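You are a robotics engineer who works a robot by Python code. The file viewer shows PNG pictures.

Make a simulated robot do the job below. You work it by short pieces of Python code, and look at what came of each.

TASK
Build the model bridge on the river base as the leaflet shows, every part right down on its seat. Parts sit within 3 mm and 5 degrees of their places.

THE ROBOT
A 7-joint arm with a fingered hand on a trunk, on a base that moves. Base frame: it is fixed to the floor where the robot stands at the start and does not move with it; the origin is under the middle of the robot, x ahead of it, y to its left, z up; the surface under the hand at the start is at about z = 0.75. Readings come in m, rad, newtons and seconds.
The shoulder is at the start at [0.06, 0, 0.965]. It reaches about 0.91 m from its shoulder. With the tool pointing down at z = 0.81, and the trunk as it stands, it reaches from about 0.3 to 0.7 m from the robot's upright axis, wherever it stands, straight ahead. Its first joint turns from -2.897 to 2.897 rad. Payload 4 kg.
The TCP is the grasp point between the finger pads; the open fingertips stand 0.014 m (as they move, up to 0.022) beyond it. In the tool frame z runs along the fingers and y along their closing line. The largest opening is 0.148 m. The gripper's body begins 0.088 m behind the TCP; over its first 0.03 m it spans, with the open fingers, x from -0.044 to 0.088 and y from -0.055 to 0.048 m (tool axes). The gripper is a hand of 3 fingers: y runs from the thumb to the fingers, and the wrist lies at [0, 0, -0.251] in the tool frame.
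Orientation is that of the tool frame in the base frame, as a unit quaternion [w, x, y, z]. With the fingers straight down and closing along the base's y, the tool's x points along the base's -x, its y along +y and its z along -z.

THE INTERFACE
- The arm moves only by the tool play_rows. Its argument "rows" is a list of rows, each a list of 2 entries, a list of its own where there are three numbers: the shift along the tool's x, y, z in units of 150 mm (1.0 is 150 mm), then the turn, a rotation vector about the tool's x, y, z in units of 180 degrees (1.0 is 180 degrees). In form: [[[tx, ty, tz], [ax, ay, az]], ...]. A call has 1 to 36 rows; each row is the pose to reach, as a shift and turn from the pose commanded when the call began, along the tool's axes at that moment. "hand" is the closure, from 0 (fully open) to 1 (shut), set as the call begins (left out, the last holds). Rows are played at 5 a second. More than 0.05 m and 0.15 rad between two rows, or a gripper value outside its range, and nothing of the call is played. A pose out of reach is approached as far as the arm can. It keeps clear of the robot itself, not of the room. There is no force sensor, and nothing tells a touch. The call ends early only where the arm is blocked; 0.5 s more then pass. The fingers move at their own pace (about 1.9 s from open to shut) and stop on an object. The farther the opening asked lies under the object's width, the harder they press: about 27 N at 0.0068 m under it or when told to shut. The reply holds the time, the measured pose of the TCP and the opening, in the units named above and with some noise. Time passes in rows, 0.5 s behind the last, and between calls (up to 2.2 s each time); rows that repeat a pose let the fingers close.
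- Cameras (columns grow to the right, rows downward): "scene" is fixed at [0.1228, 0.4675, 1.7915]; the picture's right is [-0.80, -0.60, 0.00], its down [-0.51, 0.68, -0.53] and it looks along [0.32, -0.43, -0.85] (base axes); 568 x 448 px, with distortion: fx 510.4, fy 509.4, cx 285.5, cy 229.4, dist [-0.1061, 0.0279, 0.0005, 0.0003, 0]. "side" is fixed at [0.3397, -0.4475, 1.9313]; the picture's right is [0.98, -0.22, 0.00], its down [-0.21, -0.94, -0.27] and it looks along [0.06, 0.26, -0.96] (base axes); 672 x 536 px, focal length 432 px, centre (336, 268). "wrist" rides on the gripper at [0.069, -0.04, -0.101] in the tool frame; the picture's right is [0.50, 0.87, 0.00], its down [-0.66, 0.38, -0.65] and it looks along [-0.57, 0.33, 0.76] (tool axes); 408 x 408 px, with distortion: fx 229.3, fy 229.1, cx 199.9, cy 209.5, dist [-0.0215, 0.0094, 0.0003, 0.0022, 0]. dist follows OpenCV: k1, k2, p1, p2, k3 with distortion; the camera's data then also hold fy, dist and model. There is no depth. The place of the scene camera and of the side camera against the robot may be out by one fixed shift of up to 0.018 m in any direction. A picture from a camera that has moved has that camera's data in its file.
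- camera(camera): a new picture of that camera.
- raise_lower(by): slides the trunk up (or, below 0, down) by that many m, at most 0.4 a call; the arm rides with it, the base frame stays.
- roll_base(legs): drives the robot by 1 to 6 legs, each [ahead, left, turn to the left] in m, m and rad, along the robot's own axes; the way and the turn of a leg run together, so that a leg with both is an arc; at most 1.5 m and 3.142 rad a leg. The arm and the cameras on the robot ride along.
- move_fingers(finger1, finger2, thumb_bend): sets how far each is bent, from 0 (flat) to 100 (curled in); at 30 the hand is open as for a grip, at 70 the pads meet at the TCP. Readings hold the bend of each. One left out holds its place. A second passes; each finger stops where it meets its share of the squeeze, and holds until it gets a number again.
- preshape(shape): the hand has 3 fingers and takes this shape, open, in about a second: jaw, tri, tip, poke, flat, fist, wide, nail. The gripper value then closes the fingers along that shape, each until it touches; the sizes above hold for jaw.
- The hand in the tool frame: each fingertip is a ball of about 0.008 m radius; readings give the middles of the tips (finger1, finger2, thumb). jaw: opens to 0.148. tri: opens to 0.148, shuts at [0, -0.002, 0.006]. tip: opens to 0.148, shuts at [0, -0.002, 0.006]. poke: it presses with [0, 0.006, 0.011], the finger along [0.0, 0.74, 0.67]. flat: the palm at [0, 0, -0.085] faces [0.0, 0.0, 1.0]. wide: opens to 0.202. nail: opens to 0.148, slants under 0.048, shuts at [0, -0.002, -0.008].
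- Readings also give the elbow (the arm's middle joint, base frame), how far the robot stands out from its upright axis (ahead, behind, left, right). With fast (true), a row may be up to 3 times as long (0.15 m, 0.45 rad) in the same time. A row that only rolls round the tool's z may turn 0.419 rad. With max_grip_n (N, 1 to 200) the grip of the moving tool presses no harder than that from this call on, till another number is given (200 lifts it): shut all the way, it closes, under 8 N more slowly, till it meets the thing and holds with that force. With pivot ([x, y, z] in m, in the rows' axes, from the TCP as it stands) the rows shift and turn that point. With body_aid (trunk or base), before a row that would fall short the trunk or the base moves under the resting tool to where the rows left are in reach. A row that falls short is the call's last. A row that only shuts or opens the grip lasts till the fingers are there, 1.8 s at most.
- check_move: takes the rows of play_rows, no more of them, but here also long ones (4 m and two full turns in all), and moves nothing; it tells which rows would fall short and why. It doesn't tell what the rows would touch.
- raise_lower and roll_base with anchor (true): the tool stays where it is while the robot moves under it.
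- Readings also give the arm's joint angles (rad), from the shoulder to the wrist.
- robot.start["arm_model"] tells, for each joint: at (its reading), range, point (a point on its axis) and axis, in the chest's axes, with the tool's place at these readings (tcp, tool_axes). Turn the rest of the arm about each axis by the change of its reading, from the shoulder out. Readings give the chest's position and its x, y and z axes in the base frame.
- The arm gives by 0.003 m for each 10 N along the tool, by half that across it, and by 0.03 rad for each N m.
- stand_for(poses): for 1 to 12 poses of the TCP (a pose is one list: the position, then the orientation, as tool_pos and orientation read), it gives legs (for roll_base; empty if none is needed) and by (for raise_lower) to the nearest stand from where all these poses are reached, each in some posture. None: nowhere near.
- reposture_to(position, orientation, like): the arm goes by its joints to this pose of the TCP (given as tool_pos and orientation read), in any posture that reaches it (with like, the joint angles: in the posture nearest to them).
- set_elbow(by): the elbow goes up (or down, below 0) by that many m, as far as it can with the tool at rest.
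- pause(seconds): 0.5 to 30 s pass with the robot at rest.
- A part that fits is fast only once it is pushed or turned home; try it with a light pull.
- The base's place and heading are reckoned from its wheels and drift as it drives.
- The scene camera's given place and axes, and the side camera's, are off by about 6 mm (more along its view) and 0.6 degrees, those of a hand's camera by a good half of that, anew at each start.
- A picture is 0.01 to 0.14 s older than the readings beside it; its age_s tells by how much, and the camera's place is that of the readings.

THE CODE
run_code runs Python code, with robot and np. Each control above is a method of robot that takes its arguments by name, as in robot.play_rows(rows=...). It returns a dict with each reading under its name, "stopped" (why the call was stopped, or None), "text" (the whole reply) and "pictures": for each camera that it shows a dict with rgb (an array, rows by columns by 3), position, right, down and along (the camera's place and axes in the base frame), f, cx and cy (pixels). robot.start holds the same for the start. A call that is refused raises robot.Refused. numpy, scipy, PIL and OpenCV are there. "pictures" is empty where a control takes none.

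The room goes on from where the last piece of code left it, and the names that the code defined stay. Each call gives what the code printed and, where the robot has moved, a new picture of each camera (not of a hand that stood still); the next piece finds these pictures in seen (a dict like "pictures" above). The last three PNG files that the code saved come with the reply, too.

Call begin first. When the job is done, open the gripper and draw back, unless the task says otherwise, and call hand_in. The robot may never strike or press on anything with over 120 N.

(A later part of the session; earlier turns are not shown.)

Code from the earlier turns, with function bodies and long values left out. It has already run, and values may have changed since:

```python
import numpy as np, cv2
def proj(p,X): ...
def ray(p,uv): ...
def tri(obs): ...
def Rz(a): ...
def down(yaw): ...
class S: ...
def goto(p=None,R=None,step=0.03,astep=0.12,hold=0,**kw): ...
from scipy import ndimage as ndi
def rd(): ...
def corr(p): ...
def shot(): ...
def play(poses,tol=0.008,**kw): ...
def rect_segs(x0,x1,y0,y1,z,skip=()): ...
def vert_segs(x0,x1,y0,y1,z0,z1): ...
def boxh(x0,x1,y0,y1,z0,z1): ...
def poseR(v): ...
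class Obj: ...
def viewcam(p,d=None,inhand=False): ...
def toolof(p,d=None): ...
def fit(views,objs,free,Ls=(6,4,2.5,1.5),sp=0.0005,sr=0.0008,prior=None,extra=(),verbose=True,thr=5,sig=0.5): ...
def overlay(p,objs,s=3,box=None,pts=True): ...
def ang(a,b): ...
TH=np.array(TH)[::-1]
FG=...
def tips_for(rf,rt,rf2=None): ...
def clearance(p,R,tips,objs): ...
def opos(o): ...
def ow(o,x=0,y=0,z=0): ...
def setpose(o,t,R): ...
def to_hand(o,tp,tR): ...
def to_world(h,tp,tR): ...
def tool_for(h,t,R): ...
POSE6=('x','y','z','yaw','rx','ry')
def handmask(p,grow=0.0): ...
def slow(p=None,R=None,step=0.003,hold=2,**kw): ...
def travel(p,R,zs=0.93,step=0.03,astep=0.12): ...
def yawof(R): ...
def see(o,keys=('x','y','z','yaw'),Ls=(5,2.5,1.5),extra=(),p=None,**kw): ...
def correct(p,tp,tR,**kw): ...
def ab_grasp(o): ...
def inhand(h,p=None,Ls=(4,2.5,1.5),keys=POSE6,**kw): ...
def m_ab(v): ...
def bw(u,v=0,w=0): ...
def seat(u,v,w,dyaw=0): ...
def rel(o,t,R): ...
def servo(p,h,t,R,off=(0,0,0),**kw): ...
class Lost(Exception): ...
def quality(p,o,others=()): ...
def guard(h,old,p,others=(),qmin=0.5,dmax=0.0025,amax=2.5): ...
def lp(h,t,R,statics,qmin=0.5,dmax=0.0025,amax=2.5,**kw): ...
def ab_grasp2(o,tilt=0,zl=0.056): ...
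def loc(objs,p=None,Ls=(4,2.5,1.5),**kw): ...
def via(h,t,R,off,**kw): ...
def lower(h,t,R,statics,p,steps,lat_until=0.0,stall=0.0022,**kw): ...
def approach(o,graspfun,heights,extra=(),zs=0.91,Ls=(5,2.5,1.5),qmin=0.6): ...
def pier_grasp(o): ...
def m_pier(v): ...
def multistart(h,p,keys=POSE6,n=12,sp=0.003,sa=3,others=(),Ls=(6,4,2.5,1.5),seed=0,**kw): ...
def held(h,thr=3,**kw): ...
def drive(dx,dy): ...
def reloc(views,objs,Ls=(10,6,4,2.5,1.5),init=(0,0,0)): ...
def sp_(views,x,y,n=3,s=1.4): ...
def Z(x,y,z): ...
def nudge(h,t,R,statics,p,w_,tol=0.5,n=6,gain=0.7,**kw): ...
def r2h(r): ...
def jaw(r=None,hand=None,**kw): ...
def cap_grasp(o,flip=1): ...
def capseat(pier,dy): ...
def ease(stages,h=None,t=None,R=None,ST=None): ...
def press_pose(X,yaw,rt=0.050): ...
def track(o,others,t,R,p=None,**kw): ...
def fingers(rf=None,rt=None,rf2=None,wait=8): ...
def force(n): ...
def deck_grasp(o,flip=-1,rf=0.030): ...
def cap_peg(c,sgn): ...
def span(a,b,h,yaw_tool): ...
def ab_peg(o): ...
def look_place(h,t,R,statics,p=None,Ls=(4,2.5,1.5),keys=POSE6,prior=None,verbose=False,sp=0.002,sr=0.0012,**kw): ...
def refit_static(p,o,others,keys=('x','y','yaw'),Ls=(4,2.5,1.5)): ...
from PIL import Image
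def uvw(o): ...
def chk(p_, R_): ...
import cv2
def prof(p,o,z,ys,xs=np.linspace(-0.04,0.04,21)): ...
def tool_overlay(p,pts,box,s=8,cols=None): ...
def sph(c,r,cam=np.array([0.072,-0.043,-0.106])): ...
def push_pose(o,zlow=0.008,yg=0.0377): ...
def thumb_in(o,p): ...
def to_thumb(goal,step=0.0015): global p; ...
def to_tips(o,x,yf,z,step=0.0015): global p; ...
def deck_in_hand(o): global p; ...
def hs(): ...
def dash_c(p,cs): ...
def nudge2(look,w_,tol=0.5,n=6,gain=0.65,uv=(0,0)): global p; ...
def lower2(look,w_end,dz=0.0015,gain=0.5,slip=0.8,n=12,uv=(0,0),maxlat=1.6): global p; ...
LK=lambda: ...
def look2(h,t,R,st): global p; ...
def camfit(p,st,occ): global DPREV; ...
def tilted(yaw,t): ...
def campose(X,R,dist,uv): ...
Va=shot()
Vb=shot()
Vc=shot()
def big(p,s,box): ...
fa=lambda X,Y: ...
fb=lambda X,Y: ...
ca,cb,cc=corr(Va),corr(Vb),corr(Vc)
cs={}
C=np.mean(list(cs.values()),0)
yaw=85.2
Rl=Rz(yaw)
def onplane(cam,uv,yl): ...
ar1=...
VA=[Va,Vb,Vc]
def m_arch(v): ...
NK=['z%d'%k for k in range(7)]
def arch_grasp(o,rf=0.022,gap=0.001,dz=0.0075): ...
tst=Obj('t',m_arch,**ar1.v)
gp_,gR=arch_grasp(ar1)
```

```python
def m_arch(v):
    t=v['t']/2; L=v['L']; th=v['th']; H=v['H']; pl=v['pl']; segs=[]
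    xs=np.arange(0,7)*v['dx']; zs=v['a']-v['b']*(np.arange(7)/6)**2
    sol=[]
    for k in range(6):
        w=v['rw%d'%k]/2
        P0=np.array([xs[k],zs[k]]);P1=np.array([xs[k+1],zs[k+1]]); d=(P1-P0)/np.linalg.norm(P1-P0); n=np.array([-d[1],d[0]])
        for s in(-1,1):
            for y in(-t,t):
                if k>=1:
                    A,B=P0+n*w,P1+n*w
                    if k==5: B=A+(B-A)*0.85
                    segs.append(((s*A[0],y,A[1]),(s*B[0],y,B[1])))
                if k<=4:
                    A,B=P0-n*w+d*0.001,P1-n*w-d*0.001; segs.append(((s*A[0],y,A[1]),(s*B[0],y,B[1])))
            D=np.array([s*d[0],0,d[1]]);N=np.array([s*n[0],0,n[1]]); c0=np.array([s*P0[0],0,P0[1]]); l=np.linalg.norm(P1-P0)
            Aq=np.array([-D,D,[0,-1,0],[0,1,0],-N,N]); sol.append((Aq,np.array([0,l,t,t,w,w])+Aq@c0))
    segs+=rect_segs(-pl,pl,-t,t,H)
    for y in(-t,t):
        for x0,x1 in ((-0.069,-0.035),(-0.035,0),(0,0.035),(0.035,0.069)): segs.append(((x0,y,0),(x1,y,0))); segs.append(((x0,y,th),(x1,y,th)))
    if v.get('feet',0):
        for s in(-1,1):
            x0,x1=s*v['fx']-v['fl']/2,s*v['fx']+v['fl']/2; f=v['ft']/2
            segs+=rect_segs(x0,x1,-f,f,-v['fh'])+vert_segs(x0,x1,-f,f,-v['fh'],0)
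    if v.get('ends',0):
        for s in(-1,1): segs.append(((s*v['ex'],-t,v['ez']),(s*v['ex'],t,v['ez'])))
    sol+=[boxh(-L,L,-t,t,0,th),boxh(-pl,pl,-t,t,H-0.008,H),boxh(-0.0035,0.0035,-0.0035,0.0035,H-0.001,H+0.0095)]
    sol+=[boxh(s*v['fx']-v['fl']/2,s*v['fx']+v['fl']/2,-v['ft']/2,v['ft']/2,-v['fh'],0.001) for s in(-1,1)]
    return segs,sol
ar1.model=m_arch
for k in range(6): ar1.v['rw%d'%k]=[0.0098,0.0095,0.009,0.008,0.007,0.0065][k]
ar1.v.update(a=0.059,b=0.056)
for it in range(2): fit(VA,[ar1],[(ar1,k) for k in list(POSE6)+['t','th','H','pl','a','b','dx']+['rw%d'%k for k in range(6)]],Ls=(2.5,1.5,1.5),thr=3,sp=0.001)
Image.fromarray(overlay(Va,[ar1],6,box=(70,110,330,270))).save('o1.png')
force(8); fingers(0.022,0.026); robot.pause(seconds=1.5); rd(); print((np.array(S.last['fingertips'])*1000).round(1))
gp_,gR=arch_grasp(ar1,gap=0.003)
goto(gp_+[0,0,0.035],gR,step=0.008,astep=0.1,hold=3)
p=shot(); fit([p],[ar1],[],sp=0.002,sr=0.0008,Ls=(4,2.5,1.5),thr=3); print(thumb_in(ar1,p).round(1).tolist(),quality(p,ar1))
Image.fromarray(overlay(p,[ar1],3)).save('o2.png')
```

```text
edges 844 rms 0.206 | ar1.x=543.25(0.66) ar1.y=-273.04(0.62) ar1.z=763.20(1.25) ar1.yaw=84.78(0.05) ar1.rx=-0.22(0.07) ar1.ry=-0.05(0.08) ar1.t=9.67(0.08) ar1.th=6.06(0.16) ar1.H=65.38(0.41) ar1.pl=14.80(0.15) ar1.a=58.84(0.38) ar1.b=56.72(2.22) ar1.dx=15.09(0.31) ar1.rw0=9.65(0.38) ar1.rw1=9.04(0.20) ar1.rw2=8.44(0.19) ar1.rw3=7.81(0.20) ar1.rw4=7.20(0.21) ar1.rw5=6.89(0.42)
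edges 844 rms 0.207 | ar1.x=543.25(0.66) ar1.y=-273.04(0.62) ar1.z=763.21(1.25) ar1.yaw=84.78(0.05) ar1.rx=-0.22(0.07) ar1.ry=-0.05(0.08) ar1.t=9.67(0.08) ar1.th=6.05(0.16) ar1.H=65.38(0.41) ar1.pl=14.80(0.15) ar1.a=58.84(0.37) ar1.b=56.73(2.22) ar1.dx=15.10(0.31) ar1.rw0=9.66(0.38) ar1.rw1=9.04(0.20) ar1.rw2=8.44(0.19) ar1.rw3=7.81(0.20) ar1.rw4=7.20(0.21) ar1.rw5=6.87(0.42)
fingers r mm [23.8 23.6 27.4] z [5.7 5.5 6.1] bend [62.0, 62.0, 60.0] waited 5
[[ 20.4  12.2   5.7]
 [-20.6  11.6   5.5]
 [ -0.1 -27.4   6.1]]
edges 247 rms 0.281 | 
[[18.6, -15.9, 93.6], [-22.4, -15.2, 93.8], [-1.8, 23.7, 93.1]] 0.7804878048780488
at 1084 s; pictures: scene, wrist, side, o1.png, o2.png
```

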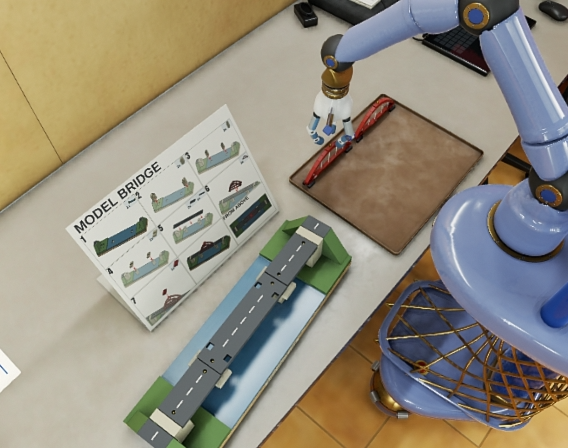

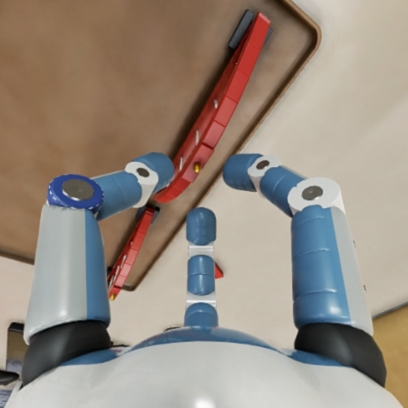

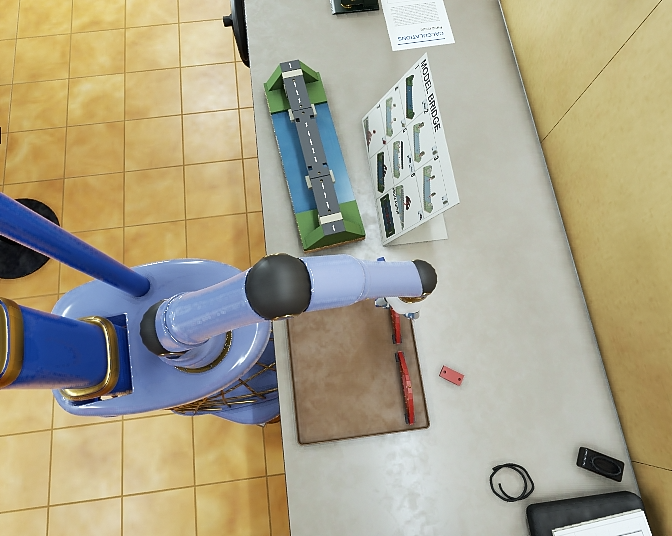

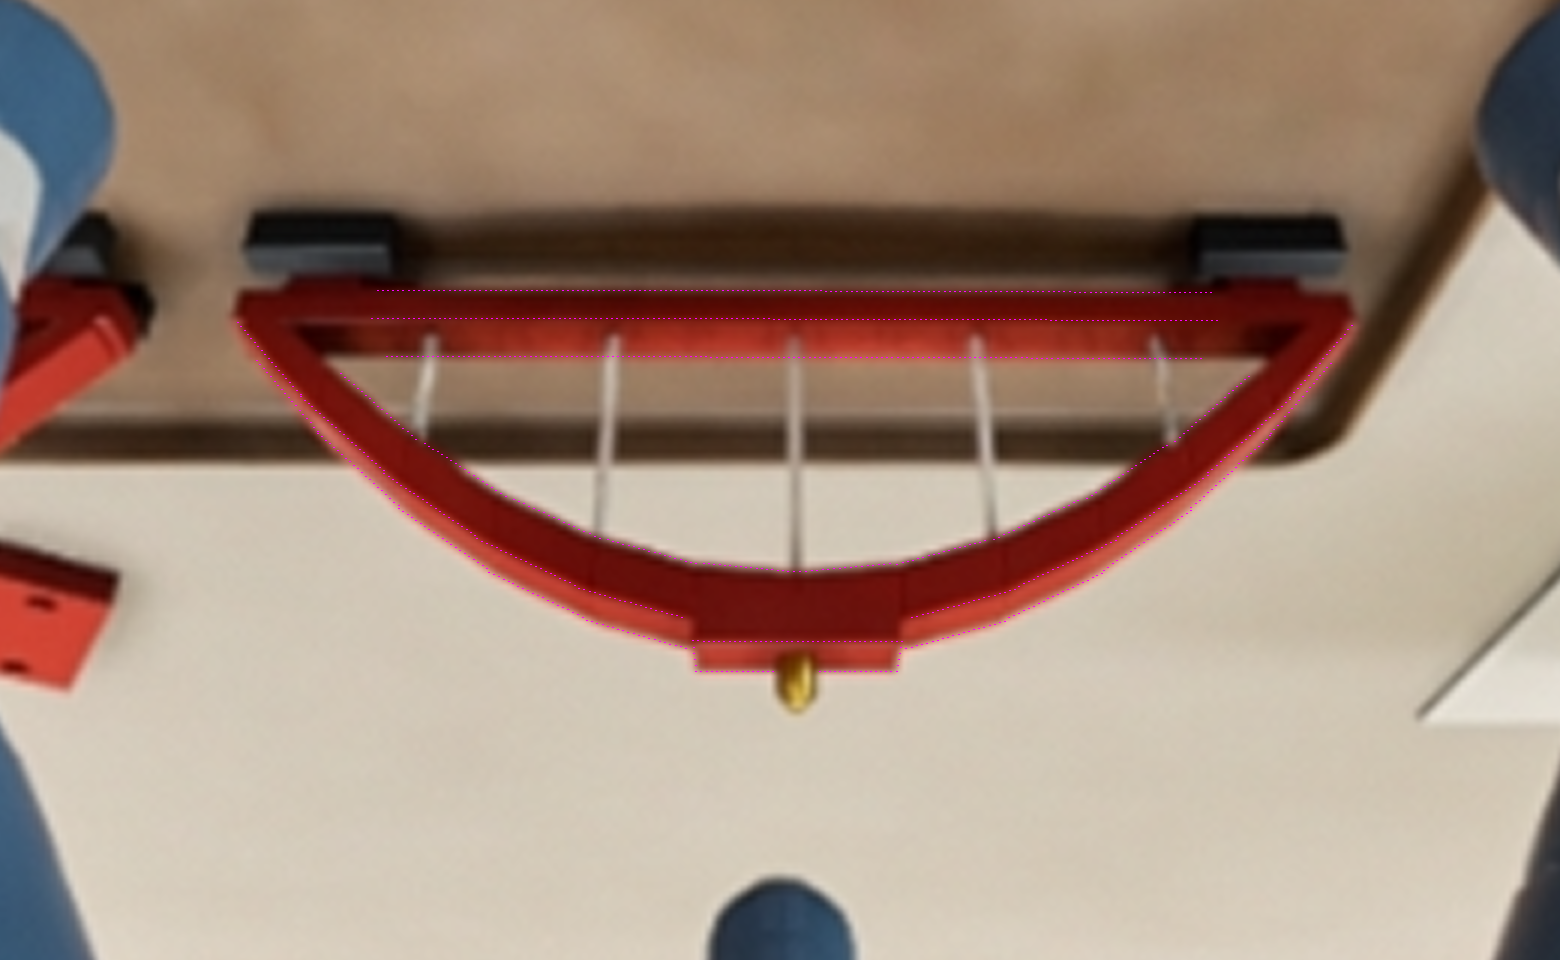

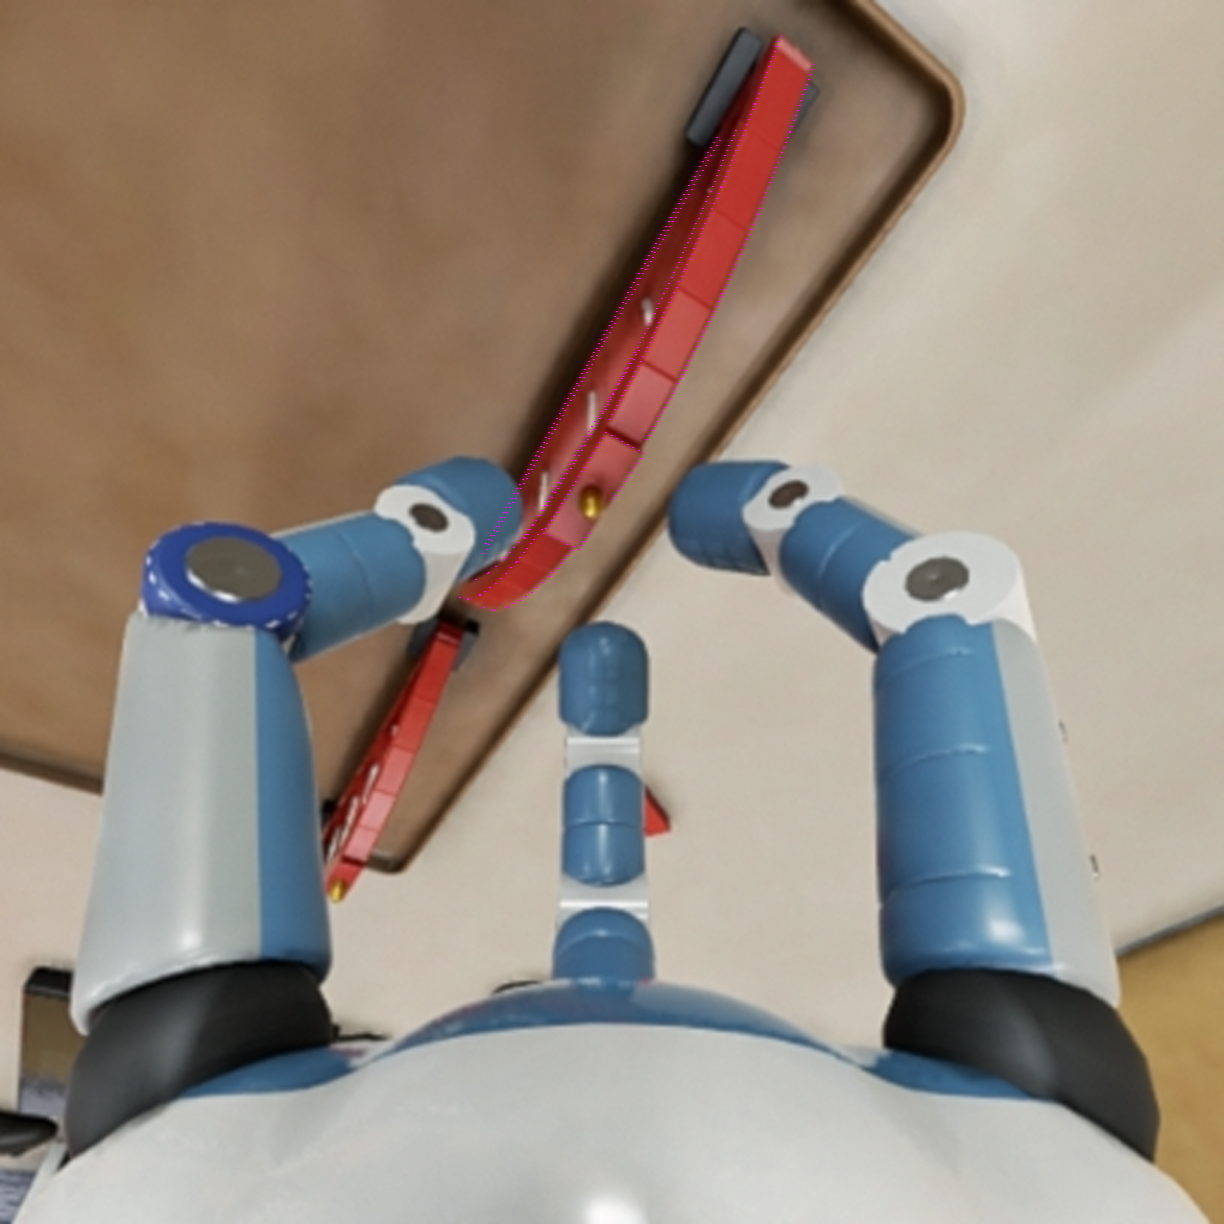

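```python
ar1.v.update(ends=1,ex=0.0908,ez=0.006); Vd=p
fit(VA+[Vd],[ar1],[(ar1,k) for k in list(POSE6)+['ex']],Ls=(2.5,1.5,1.5),thr=3,sp=0.001)
to_tips(ar1,0,-15.5,78,0.003)
to_tips(ar1,0,-15,66,0.002)
to_tips(ar1,0,-14.3,58,0.0015)
print(quality(p,ar1))
Image.fromarray(overlay(p,[ar1],4,box=(80,0,330,290))).save('o1.png')
```

```text
edges 1092 rms 0.224 | ar1.x=543.06(0.51) ar1.y=-273.03(0.52) ar1.z=763.68(0.55) ar1.yaw=84.82(0.05) ar1.rx=-0.11(0.06) ar1.ry=-0.05(0.08) ar1.ex=90.80(20.00)
[[21.5, -16.5, 76.8], [-19.5, -15.7, 77.0], [1.1, 23.2, 76.3]] [ 0.5 -1.3  0.1]
t 1086.1 pos [ 0.5474 -0.2702  0.8481] err mm [-0.2  1.5  1.4] rot err deg [ 0.08 -0.08 -0.04] w 0.0286 bend [62.0, 62.0, 60.0] stopped None
[[19.8, -14.5, 66.4], [-21.2, -13.7, 66.6], [-0.5, 25.2, 65.9]] [ 1.9 -0.9  0.7]
t 1087.8 pos [ 0.5443 -0.2715  0.8361] err mm [-2.2  1.1  0.1] rot err deg [ 0.08 -0.08 -0.04] w 0.0286 bend [62.0, 62.0, 60.0] stopped None
[[19.3, -14.6, 58.3], [-21.7, -13.8, 58.6], [-1.1, 25.1, 57.8]] [ 0.2 -0.5  1.3]
t 1089.5 pos [ 0.5458 -0.2736  0.8288] err mm [-0.9 -1.7  1.1] rot err deg [ 0.08 -0.08 -0.04] w 0.0286 bend [62.0, 62.0, 60.0] stopped None
0.7647058823529411
at 1090 s; pictures: scene, wrist, side, o1.png
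```

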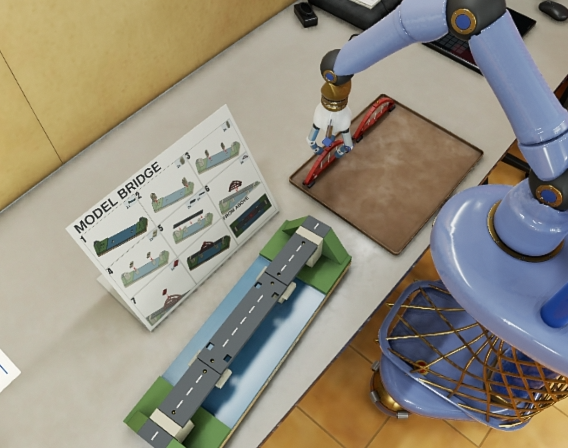

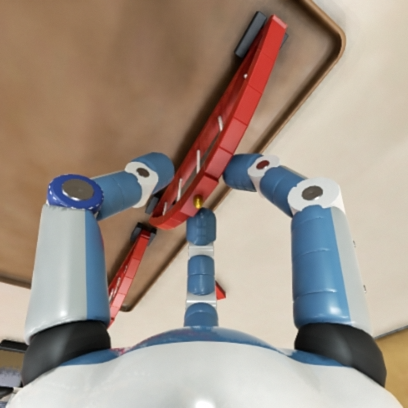

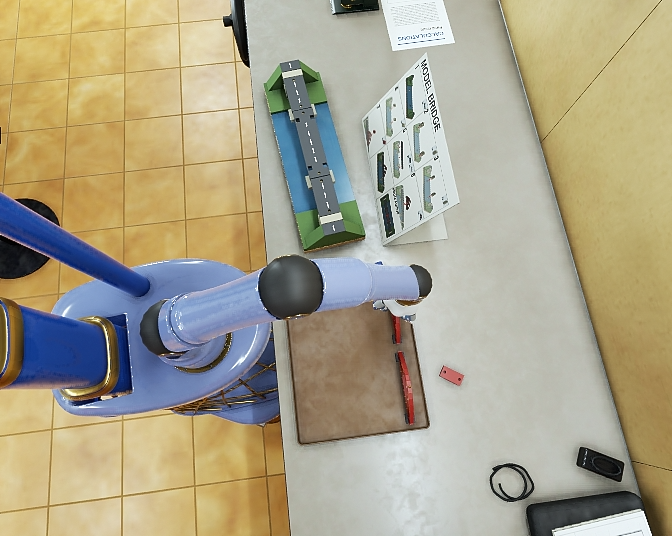

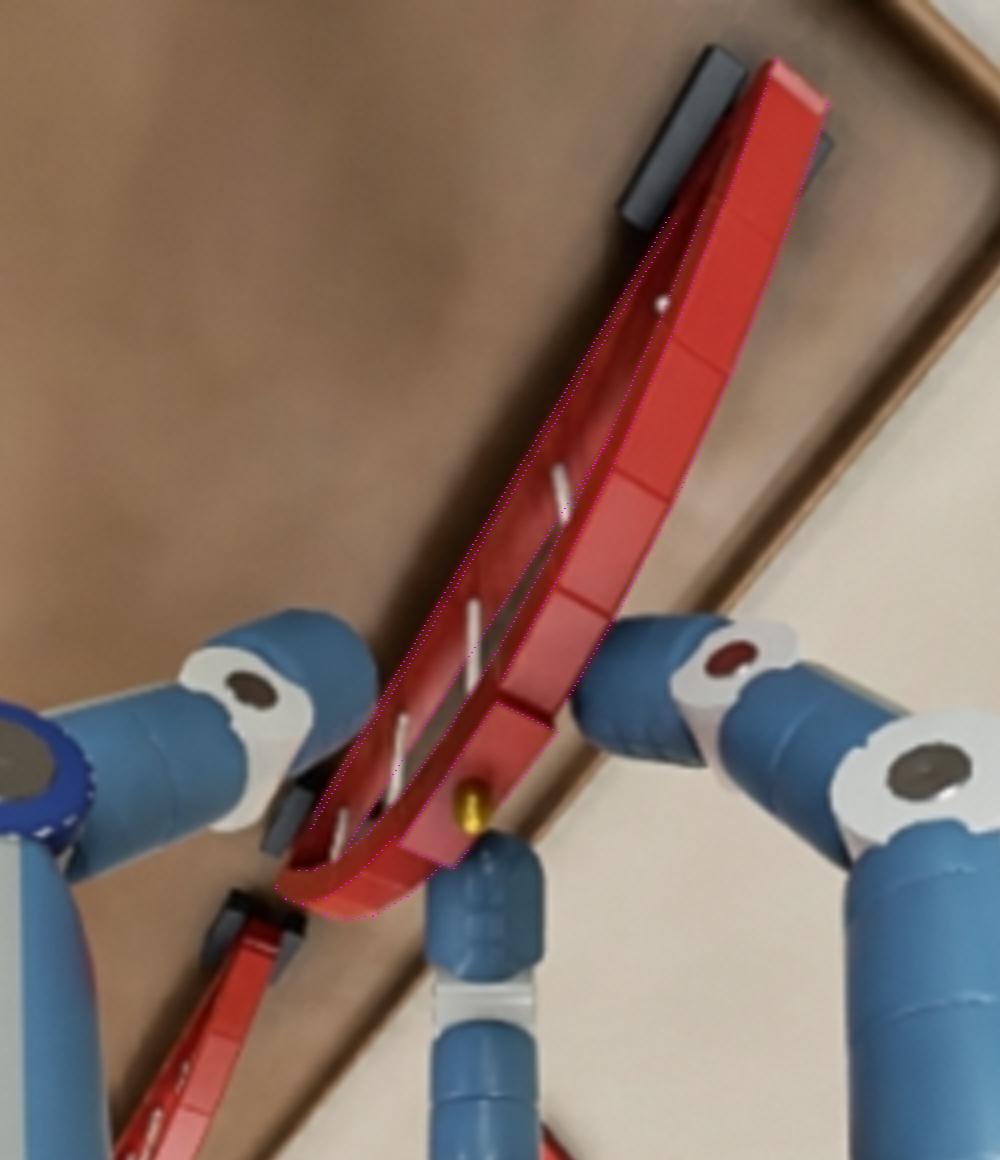

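```python
_m=m_arch
def m_arch2(v):
    segs,sol=_m(v)
    for i in (10,11):
        A,b=sol[i]; b=b.copy(); b[1]-=0.004; sol[i]=(A,b)
    return segs,sol
ar1.model=m_arch2; ar1.v['ex']=0.092; Ve=p
fit(VA+[Vd,Ve],[ar1],[(ar1,k) for k in list(POSE6)+['ex']],Ls=(2.5,1.5,1.5),thr=3,sp=0.001)
p=Ve
to_tips(ar1,0,-12.8,57.8,0.001)
force(7); fingers(None,0.016); 
def arch_now(o,keys=POSE6):
    global p
    p=shot(); fit([p],[o],[(o,k) for k in keys],Ls=(6,4,2.5,1.5),thr=3,verbose=False,prior={'z':0.001,'x':0.003,'y':0.003,'ry':0.5})
    print(o.name,(opos(o)*1000).round(1),np.round([o.v[k] for k in('yaw','rx','ry')],2),'q',round(quality(p,o),2),'tips in arch',thumb_in(o,p).round(1).tolist(),S.last['bend'])
ar1_0=dict(ar1.v)
arch_now(ar1)
fingers(None,0.002); robot.pause(seconds=1.0); rd()
arch_now(ar1); print((np.array(S.last['fingertips'])*1000).round(1))
Image.fromarray(overlay(p,[ar1],4,box=(80,0,330,290))).save('o1.png')
```

```text
edges 1376 rms 0.226 | ar1.x=542.99(0.46) ar1.y=-272.93(0.46) ar1.z=763.42(0.48) ar1.yaw=84.82(0.04) ar1.rx=-0.09(0.05) ar1.ry=-0.03(0.07) ar1.ex=91.04(0.19)
[[21.0, -13.8, 57.9], [-20.0, -13.0, 58.1], [0.6, 25.9, 57.5]] [ 1.6 -0.9 -0.5]
t 1090.4 pos [ 0.5438 -0.2708  0.8268] err mm [-1.6 -0.2 -0.5] rot err deg [ 0.08 -0.08 -0.04] w 0.0286 bend [62.0, 62.0, 60.0] stopped None
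fingers r mm [23.8 23.6 16.4] z [5.7 5.5 5.8] bend [62.0, 62.0, 65.0] waited 2
ar1 [ 541.7 -273.4  763. ] [84.4  -0.08  0.46] q 0.81 tips in arch [[22.4, -13.4, 59.0], [-18.6, -12.9, 59.2], [1.8, 15.2, 58.9]] [62.0, 62.0, 65.0]
fingers r mm [23.8 23.6  9.8] z [5.7 5.5 6.8] bend [62.0, 62.0, 70.0] waited 1
ar1 [ 542.2 -273.6  763.1] [84.37  1.04  0.59] q 0.8 tips in arch [[22.5, -12.6, 58.9], [-18.5, -12.2, 59.1], [1.8, 9.3, 57.8]] [62.0, 62.0, 70.0]
[[ 20.4  12.2   5.7]
 [-20.6  11.6   5.5]
 [ -0.3  -9.8   6.8]]
at 1096 s; pictures: scene, wrist, side, o1.png
```

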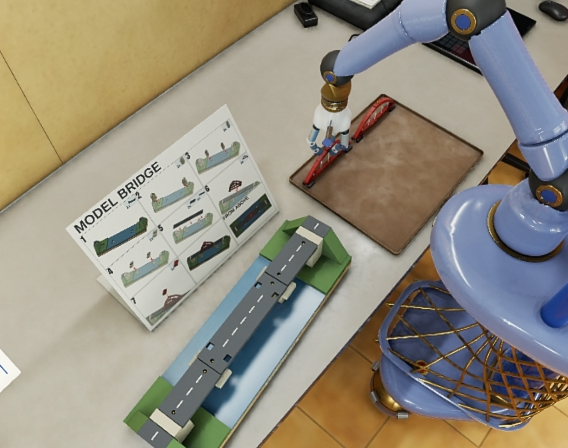

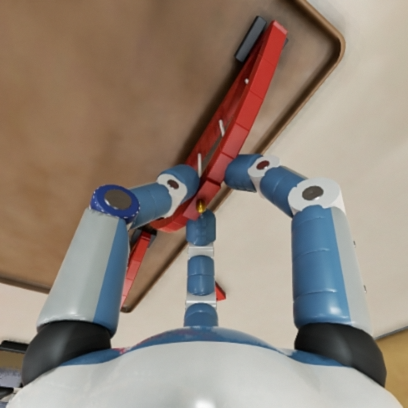

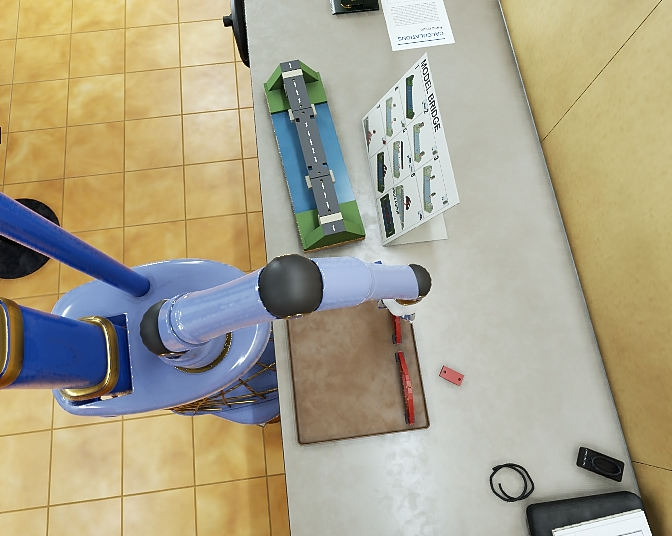

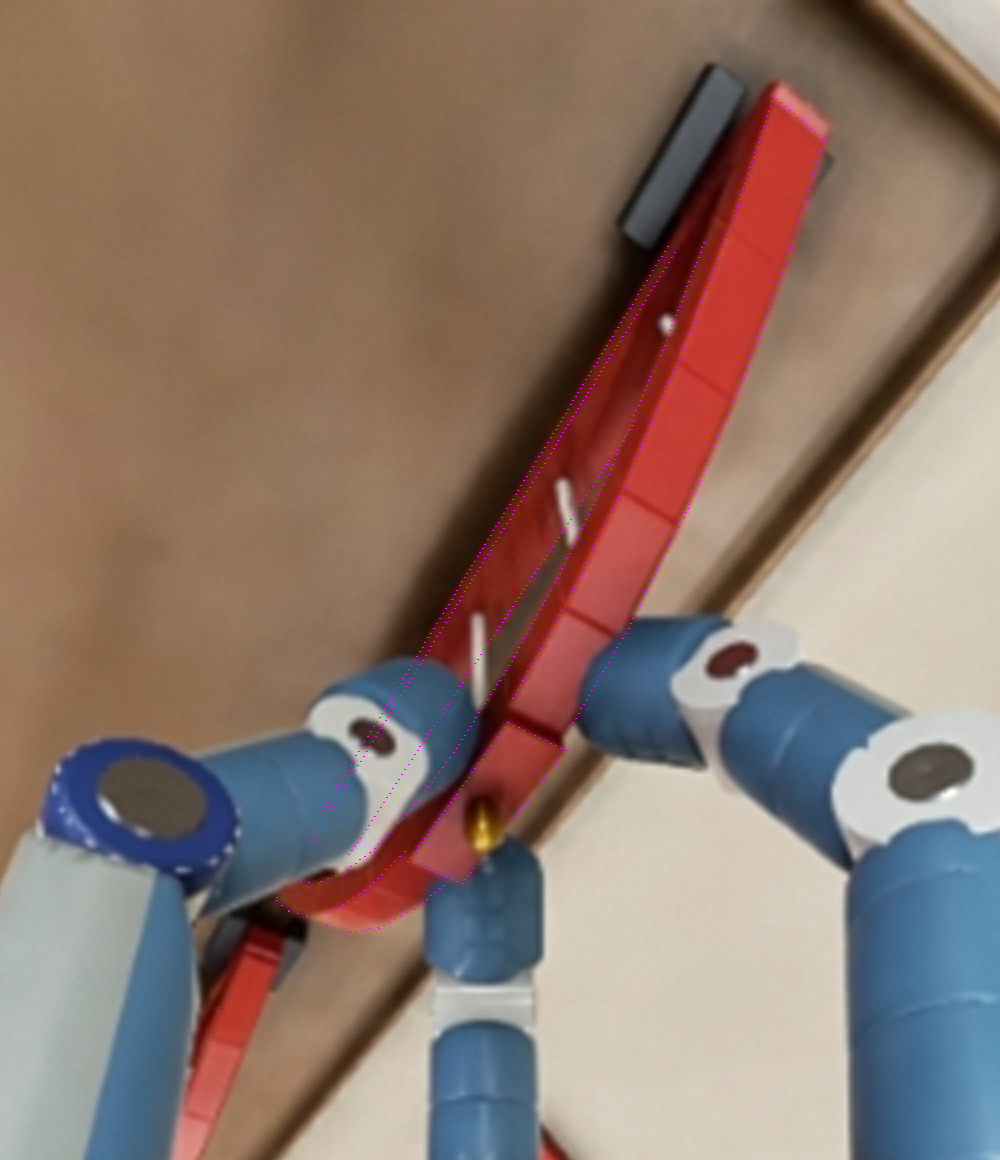

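```python
fingers(None,-0.004); robot.pause(seconds=1.0); rd()
arch_now(ar1); print((np.array(S.last['fingertips'])*1000).round(1))
tp,tR=toolof(p,p['d']); h=to_hand(ar1,tp,tR); print((opos(h)*1000).round(1),np.round([h.v[k] for k in('yaw','rx','ry')],2))
a=overlay(p,[ar1],3,box=(80,0,330,290))
slow(S.p+[0,0,0.004],step=0.001); robot.pause(seconds=0.5); rd()
p=inhand(h,thr=3,Ls=(6,4,2.5,1.5),verbose=False); hs()
Image.fromarray(np.hstack([a,overlay(p,[h],3,box=(80,0,330,290))])).save('o1.png')
```

```text
fingers r mm [24.  22.7  8. ] z [5.5 6.  4.9] bend [62.0, 62.0, 69.0] waited 2
ar1 [ 541.7 -273.1  763.7] [84.34  3.31  0.32] q 0.79 tips in arch [[21.8, -14.3, 58.1], [-16.8, -14.4, 57.6], [1.9, 6.8, 58.7]] [62.0, 62.0, 69.0]
[[ 20.1  13.2   5.5]
 [-18.5  13.1   6. ]
 [  0.3  -8.    4.9]]
[  1.6  -1.2 -63.6] [179.75   3.31   0.26]
inhand [  0.6  -1.5 -63. ] [180.04   3.32  -0.26] q 0.83 [[20.1, 13.2, 5.5], [-18.5, 13.1, 6.0], [0.3, -8.0, 4.9]]
at 1102 s; pictures: scene, wrist, side, o1.png
```

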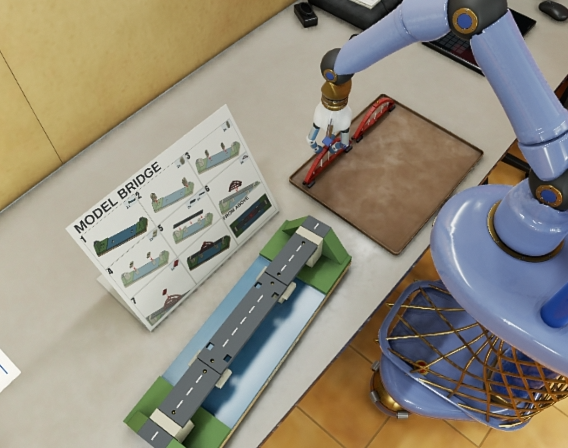

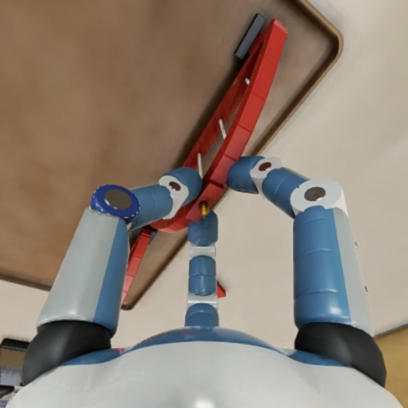

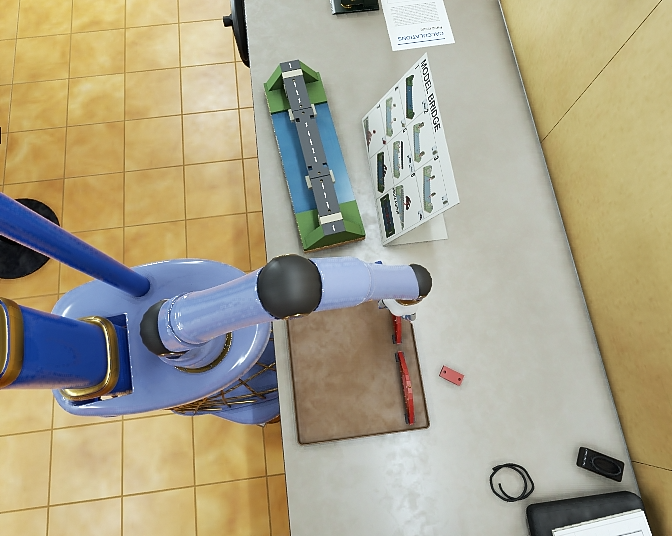

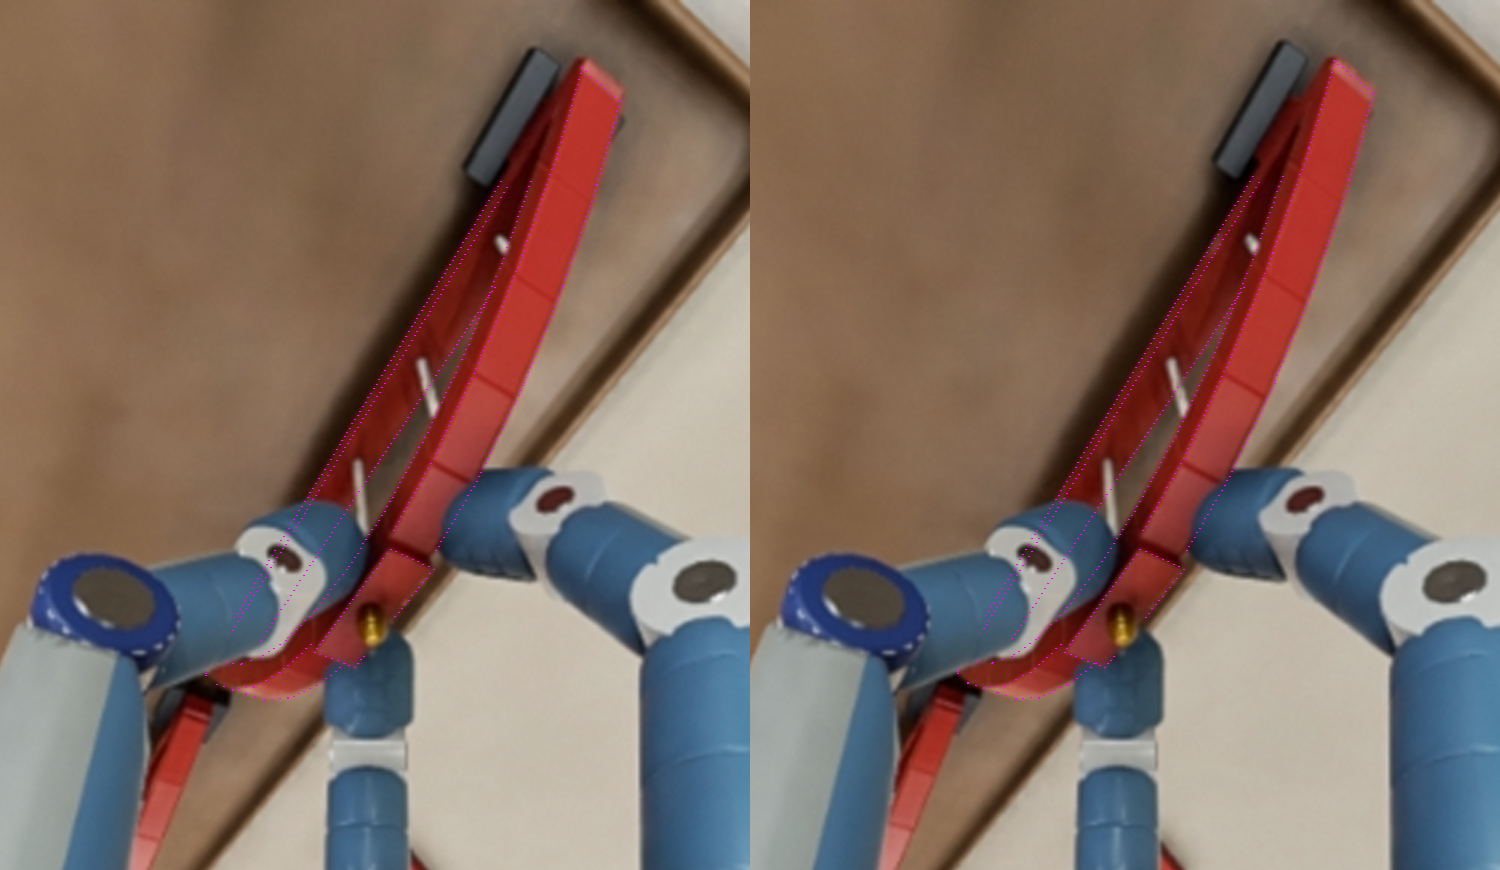

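```python
slow(S.p+[0,0,0.006],step=0.001); p=inhand(h,thr=3,verbose=False); hs()
slow(S.p+[0,0,0.010],step=0.0015); p=inhand(h,thr=3,verbose=False); hs()
goto(S.p+[-0.04,0,0.0],S.R,step=0.004,hold=2); p=inhand(h,thr=3,verbose=False); hs()
P0=S.p.copy()
play([(P0+d,S.R) for d in ([0.004,0,0.003],[-0.004,0,0],[0,0.004,0.003],[0,-0.004,0],[0,0,0.004],[0,0,0],[0,0,0])]); robot.pause(seconds=3.0); rd()
p=inhand(h,thr=3,verbose=False); hs()
h.v['feet']=1
Image.fromarray(overlay(p,[h],5,box=(130,0,330,250))).save('o1.png')
Image.fromarray(big(p,10,(220,0,310,100))).save('o2.png')
```

```text
inhand [  0.3  -1.7 -62.8] [180.12   3.46  -0.45] q 0.86 [[20.1, 13.2, 5.5], [-18.5, 13.1, 6.0], [0.3, -8.0, 4.9]]
inhand [  0.2  -1.6 -62.6] [180.16   3.33  -0.35] q 0.86 [[20.1, 13.2, 5.5], [-18.5, 13.1, 6.0], [0.3, -8.0, 4.9]]
inhand [  0.3  -1.5 -62.8] [180.16   3.37  -0.33] q 0.86 [[20.1, 13.2, 5.5], [-18.5, 13.1, 6.0], [0.3, -8.0, 4.9]]
inhand [  0.3  -1.7 -62.7] [180.16   3.44  -0.34] q 0.84 [[20.1, 13.2, 5.5], [-18.5, 13.1, 6.0], [0.3, -8.0, 4.9]]
at 1113 s; pictures: scene, wrist, side, o1.png, o2.png
```

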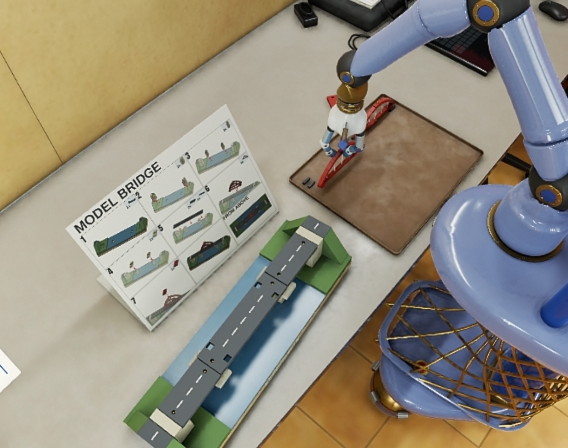

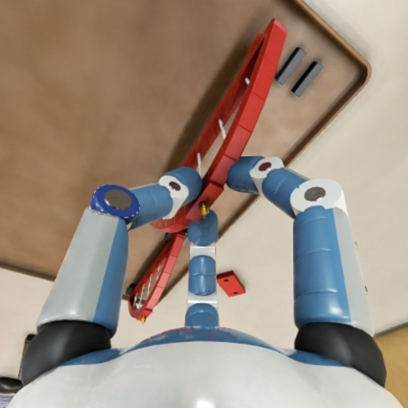

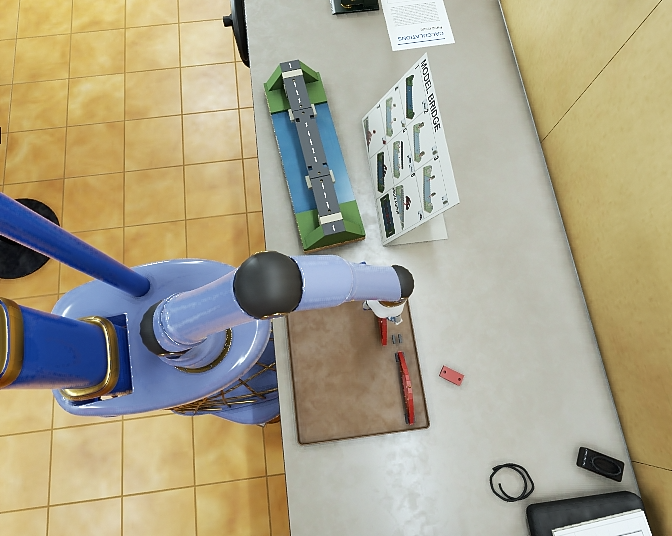

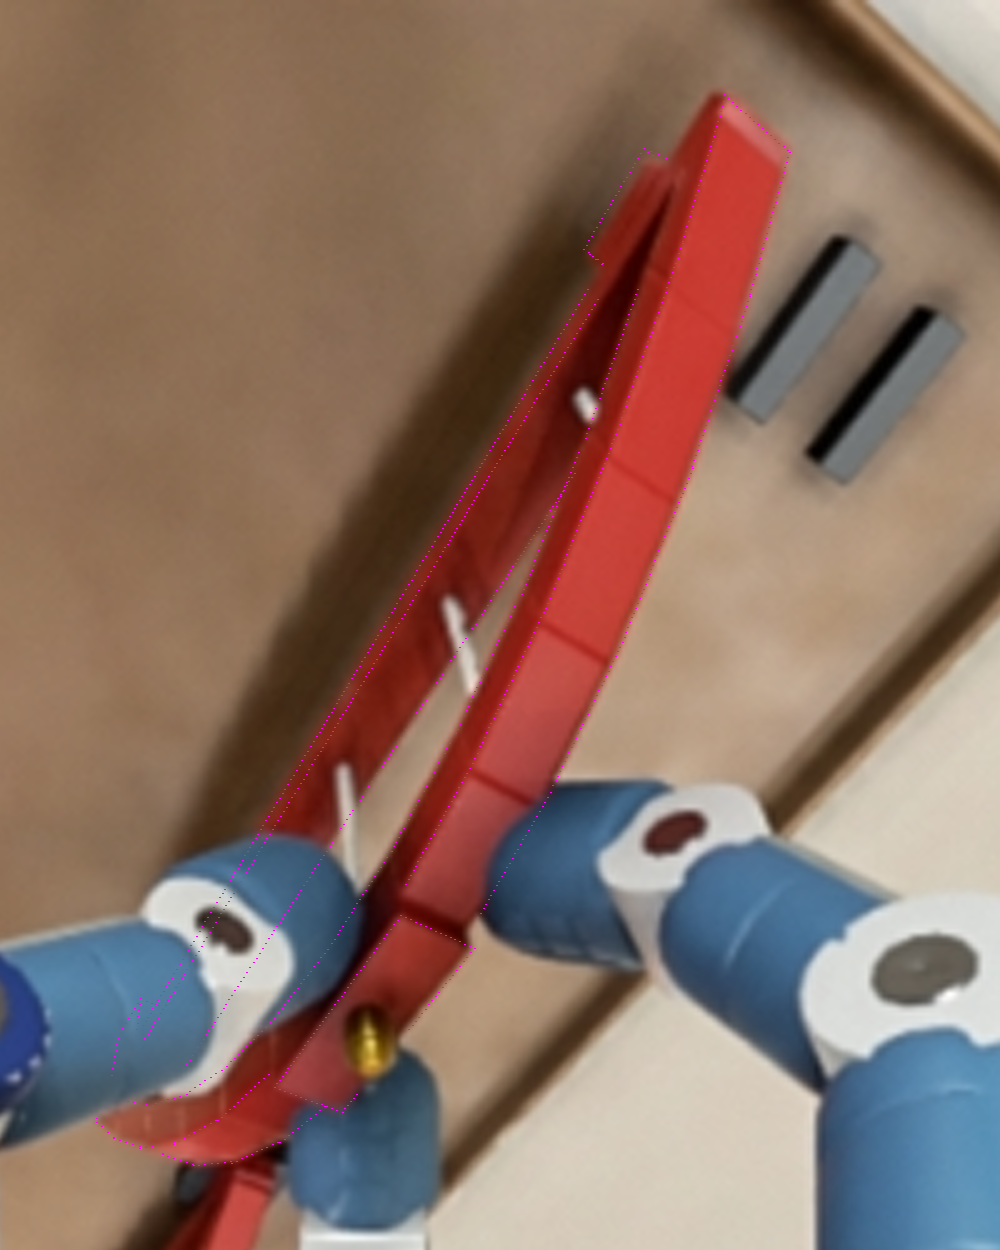

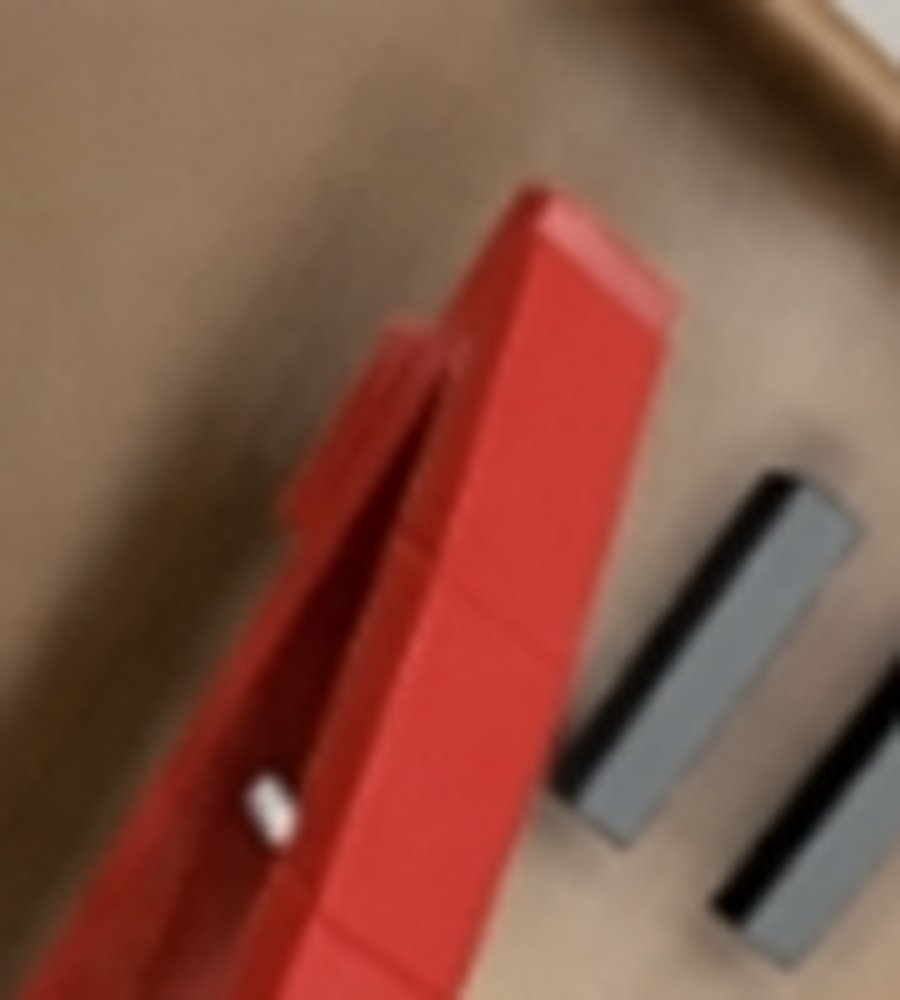

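```python
a0=Obj('a0',m_arch2,**ar1_0); a0.v.update(feet=1,fx=0.0778)
cam=viewcam(Va,Va['d'])
# resample the near face of the arch into a metric picture
xs=np.arange(-0.100,0.1001,0.0001); zs=np.arange(0.012,-0.012,-0.0001)
XX,ZZ=np.meshgrid(xs,zs); P=opos(a0)+np.c_[XX.ravel(),np.full(XX.size,0.00485),ZZ.ravel()]@poseR(a0.v).T
uv=proj(cam,P).astype(np.float32); im=cv2.remap(Va['rgb'],uv[:,0].reshape(XX.shape),uv[:,1].reshape(XX.shape),cv2.INTER_CUBIC)
red=im[:,:,0].astype(float)-im[:,:,1]
for z in (-0.001,-0.0015,-0.002,0.003):
    r=red[np.argmin(abs(zs-z))]; g=np.gradient(ndi.gaussian_filter1d(r,4)); out=[]
    for lo,hi,sg in ((-0.088,-0.080,1),(-0.075,-0.067,-1),(0.067,0.075,1),(0.080,0.088,-1)) if z<0 else ((-0.096,-0.086,1),(0.086,0.096,-1)):
        m=(xs>lo)&(xs<hi); out.append(round(xs[m][np.argmax(sg*g[m])]*1000,1))
    print(z,out)
im2=im.copy()
for x in (-0.0838,-0.0718,0.0718,0.0838): im2[::6,np.argmin(abs(xs-x))]=(0,255,255)
im2[np.argmin(abs(zs)),::6]=(0,255,255)
Image.fromarray(np.vstack([im2[:,:450],im2[:,-450:]])).resize((1350,1440),Image.BICUBIC).save('o1.png')
```

```text
-0.001 [np.float64(-84.4), np.float64(-71.4), np.float64(71.7), np.float64(83.8)]
-0.0015 [np.float64(-83.7), np.float64(-71.5), np.float64(71.7), np.float64(83.9)]
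-0.002 [np.float64(-83.5), np.float64(-71.7), np.float64(71.8), np.float64(84.4)]
0.003 [np.float64(-91.9), np.float64(92.0)]
at 1113 s; pictures: o1.png
```

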